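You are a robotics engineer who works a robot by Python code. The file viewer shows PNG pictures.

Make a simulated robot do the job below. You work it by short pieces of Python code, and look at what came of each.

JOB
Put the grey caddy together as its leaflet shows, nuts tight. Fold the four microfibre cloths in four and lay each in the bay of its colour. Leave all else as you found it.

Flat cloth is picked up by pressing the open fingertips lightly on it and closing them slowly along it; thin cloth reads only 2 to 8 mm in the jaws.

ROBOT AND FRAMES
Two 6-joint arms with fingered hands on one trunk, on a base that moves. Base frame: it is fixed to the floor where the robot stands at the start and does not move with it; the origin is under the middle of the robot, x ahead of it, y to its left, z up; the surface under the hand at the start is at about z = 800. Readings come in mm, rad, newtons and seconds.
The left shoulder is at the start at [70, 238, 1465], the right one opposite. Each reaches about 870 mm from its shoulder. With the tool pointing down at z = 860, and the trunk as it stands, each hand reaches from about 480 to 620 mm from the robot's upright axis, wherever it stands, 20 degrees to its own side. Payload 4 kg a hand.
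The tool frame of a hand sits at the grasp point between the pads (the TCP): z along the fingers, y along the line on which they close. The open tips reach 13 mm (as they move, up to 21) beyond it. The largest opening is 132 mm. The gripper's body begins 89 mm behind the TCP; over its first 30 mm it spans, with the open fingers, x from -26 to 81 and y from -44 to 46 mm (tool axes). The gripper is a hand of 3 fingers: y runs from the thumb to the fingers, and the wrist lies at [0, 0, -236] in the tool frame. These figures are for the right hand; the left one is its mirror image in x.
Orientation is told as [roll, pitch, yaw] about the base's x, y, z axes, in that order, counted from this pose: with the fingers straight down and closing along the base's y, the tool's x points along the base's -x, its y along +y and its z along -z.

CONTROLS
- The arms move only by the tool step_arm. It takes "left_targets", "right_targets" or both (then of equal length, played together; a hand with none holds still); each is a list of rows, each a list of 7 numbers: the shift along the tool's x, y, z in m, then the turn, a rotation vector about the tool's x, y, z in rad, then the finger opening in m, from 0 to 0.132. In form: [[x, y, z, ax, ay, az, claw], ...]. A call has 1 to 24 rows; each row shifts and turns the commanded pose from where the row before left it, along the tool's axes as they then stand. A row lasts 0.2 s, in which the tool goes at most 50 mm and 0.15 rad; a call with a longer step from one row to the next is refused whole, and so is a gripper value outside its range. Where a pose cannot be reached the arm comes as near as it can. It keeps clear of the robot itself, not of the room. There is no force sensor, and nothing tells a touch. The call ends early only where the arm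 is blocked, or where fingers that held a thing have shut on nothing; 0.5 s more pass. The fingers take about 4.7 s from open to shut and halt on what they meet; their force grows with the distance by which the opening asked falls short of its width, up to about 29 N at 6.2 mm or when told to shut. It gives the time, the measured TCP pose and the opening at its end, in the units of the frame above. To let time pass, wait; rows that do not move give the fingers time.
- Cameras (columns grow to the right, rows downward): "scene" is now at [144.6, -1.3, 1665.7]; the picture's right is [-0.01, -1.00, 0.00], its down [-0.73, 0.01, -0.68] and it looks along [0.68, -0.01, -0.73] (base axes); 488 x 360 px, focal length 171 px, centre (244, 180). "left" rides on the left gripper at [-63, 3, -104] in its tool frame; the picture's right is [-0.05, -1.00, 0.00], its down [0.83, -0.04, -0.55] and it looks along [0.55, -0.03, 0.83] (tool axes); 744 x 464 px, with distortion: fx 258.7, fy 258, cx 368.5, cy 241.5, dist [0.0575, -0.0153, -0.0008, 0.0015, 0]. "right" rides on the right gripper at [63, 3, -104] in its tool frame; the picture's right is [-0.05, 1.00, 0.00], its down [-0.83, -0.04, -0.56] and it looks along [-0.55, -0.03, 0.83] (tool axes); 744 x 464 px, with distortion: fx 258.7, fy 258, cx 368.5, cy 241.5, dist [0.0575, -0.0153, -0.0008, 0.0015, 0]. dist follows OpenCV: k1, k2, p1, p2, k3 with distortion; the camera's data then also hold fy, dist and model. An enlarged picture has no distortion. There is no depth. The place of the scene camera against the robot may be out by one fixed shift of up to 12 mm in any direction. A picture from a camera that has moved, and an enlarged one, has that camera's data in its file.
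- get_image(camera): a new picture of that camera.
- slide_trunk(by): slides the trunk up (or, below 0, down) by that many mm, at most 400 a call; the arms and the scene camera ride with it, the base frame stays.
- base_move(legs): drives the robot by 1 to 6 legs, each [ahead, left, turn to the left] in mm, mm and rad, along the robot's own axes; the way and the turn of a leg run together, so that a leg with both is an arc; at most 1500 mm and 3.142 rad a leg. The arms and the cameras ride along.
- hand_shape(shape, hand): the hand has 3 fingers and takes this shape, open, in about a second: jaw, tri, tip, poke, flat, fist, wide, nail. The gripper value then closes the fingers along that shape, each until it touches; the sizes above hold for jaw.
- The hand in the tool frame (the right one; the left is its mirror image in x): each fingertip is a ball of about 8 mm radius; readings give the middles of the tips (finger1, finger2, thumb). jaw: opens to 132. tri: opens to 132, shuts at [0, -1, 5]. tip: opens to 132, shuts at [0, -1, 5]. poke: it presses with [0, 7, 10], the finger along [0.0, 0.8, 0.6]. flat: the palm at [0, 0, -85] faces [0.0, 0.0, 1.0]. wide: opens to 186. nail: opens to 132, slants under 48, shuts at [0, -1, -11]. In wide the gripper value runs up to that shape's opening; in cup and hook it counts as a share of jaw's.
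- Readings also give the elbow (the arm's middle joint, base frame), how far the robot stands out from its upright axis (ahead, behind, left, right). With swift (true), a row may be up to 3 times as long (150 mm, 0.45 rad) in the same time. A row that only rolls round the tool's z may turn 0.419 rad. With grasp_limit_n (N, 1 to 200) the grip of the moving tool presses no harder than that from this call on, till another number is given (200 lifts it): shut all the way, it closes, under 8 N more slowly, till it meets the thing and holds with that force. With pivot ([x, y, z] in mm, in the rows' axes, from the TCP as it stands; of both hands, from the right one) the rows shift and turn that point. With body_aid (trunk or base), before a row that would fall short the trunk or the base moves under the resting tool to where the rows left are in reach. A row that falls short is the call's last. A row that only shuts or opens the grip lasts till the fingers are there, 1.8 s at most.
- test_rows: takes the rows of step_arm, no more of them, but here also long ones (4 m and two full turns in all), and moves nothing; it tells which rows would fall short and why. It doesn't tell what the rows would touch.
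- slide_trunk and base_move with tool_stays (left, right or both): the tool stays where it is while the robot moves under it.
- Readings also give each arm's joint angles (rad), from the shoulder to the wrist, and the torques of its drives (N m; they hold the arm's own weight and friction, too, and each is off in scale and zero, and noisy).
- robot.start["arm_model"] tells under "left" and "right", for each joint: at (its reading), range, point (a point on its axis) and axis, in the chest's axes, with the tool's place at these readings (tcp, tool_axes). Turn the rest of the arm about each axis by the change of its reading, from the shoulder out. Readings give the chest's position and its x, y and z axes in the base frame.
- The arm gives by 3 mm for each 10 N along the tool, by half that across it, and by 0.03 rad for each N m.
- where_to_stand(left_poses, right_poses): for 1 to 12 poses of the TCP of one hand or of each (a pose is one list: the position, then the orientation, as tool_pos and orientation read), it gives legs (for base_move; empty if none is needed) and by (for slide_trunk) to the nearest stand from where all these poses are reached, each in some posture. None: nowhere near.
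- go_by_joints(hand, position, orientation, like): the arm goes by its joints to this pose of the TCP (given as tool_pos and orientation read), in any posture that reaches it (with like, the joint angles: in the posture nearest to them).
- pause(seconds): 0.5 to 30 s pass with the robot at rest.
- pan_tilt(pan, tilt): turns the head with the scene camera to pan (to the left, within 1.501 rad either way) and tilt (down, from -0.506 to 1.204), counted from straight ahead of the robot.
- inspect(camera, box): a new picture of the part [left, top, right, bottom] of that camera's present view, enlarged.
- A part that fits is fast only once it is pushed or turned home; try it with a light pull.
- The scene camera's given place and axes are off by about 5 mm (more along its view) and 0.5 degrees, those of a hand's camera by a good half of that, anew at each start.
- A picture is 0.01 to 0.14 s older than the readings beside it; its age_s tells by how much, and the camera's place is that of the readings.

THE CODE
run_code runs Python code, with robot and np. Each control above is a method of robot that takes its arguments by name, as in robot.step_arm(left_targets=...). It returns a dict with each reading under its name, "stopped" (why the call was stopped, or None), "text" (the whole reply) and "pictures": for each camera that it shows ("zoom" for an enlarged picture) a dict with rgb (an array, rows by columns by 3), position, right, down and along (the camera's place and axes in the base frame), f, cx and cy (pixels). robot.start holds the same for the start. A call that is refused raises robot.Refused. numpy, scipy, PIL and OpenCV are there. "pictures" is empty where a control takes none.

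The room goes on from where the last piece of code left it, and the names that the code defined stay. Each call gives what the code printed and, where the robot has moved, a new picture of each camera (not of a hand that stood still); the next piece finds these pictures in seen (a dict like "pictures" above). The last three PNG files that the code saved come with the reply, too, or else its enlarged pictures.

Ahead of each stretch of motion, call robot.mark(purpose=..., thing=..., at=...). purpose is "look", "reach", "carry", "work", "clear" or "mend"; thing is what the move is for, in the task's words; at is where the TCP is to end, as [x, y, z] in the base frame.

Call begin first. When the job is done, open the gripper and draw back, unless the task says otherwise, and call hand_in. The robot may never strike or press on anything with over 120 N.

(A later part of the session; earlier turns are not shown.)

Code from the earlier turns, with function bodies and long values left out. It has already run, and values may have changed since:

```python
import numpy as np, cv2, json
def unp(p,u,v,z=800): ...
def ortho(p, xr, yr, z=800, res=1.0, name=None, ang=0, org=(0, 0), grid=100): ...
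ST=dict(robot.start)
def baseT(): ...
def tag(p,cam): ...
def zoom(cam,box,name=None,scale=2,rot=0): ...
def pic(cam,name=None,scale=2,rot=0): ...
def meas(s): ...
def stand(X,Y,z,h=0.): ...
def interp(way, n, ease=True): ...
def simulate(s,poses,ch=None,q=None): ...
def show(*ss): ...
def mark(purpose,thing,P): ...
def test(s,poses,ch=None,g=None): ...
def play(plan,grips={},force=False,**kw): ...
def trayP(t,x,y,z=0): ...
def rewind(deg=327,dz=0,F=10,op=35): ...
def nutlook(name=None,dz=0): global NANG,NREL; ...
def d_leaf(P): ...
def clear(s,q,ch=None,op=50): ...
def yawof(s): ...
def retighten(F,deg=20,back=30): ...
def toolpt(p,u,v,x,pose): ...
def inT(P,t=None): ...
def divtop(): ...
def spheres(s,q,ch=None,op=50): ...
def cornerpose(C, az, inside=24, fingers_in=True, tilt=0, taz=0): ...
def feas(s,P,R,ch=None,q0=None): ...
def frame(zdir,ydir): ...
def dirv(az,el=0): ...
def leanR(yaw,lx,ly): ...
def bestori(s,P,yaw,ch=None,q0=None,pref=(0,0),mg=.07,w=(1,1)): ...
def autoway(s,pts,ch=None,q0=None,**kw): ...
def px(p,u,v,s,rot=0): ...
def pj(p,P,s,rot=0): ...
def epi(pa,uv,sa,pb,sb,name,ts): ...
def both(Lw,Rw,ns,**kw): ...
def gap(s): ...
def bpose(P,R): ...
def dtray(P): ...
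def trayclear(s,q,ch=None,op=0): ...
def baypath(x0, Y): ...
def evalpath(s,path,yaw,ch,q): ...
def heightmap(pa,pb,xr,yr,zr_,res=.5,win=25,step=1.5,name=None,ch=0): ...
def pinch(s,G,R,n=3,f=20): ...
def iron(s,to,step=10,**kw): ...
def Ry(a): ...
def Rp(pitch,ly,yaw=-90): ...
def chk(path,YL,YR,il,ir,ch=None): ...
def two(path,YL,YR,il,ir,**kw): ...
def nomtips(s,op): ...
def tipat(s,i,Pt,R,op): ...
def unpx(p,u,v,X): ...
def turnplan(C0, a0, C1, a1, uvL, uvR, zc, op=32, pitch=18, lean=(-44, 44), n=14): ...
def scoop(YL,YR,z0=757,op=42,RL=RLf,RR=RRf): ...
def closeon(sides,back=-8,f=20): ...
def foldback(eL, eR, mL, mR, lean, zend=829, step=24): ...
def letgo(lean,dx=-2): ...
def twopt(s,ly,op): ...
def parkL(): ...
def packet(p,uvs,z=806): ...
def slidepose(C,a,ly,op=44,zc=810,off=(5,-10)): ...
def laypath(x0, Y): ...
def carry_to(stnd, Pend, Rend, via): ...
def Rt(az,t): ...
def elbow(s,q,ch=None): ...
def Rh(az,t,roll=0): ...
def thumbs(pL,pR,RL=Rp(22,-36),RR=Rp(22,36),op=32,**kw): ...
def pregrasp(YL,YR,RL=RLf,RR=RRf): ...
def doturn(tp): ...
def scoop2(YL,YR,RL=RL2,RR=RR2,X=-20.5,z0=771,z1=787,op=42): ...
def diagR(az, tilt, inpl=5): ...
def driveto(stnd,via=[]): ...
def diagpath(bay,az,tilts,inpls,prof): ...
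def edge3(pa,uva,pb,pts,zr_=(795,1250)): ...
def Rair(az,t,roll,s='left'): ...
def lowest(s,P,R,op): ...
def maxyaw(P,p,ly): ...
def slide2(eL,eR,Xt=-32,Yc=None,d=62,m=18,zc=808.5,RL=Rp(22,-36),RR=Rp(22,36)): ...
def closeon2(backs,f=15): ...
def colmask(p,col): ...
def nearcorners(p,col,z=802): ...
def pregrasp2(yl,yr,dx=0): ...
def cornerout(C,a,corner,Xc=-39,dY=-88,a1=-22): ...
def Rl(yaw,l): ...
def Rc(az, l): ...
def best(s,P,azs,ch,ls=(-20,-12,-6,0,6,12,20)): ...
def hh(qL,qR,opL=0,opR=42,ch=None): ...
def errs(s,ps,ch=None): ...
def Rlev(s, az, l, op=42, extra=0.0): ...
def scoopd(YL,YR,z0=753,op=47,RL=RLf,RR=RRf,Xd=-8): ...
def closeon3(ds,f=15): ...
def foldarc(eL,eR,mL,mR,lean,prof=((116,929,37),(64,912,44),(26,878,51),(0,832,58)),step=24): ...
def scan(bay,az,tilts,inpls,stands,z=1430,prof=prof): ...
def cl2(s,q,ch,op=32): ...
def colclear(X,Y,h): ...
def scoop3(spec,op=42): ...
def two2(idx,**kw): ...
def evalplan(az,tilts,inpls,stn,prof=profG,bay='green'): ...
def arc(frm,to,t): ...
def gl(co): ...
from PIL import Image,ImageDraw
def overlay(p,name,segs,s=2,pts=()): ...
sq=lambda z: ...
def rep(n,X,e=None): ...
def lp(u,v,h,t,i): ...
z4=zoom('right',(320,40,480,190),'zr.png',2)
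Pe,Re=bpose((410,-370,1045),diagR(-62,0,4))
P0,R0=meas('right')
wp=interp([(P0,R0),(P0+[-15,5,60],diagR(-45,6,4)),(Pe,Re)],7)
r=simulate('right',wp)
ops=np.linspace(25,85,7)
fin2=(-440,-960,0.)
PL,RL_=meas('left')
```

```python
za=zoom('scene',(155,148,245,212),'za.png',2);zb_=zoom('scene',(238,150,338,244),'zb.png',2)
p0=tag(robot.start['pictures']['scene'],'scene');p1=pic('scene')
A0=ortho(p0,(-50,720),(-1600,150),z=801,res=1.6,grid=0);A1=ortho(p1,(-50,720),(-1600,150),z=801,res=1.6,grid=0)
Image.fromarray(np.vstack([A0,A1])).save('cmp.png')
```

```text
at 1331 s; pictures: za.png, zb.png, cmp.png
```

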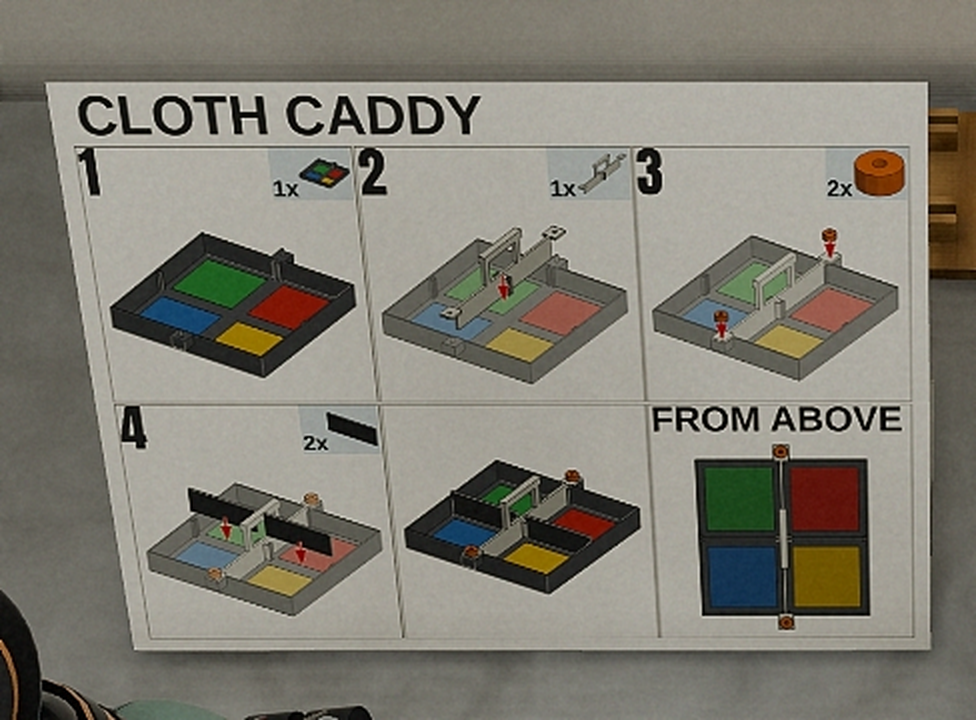

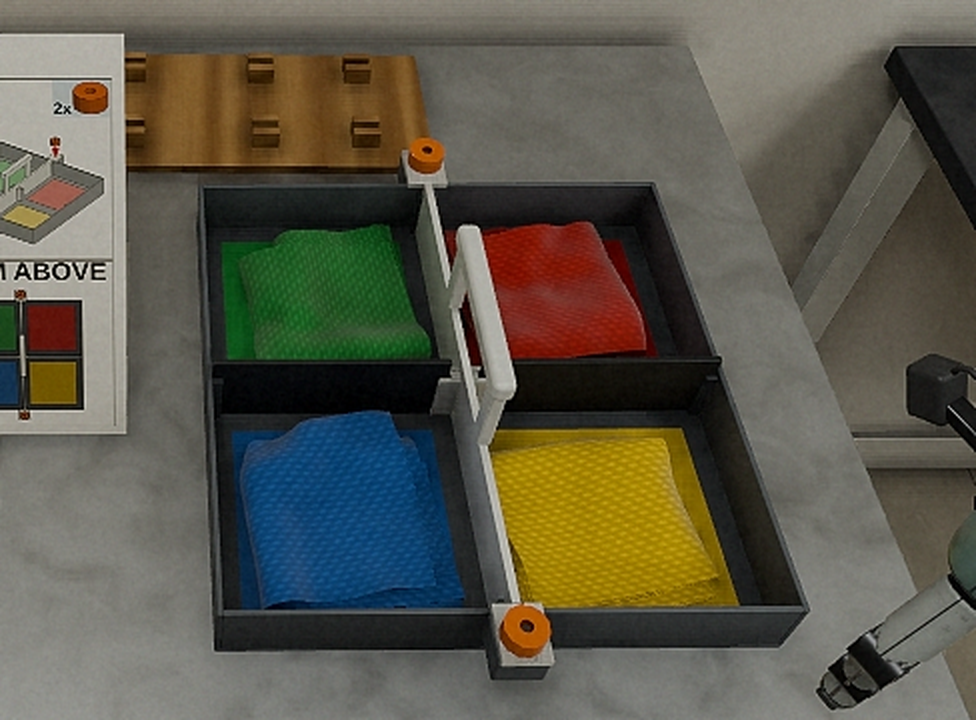

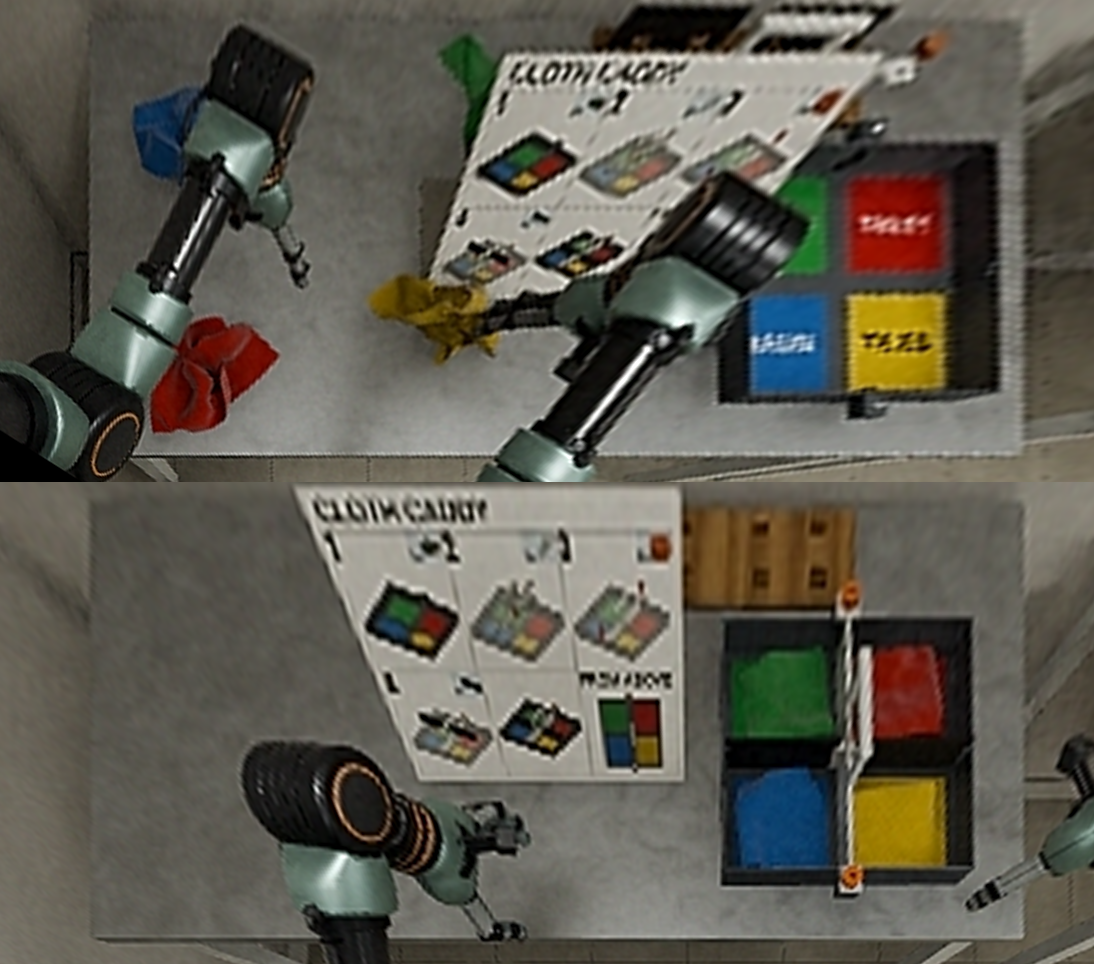

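Request:
hand_in()

```text
Handed in.
```

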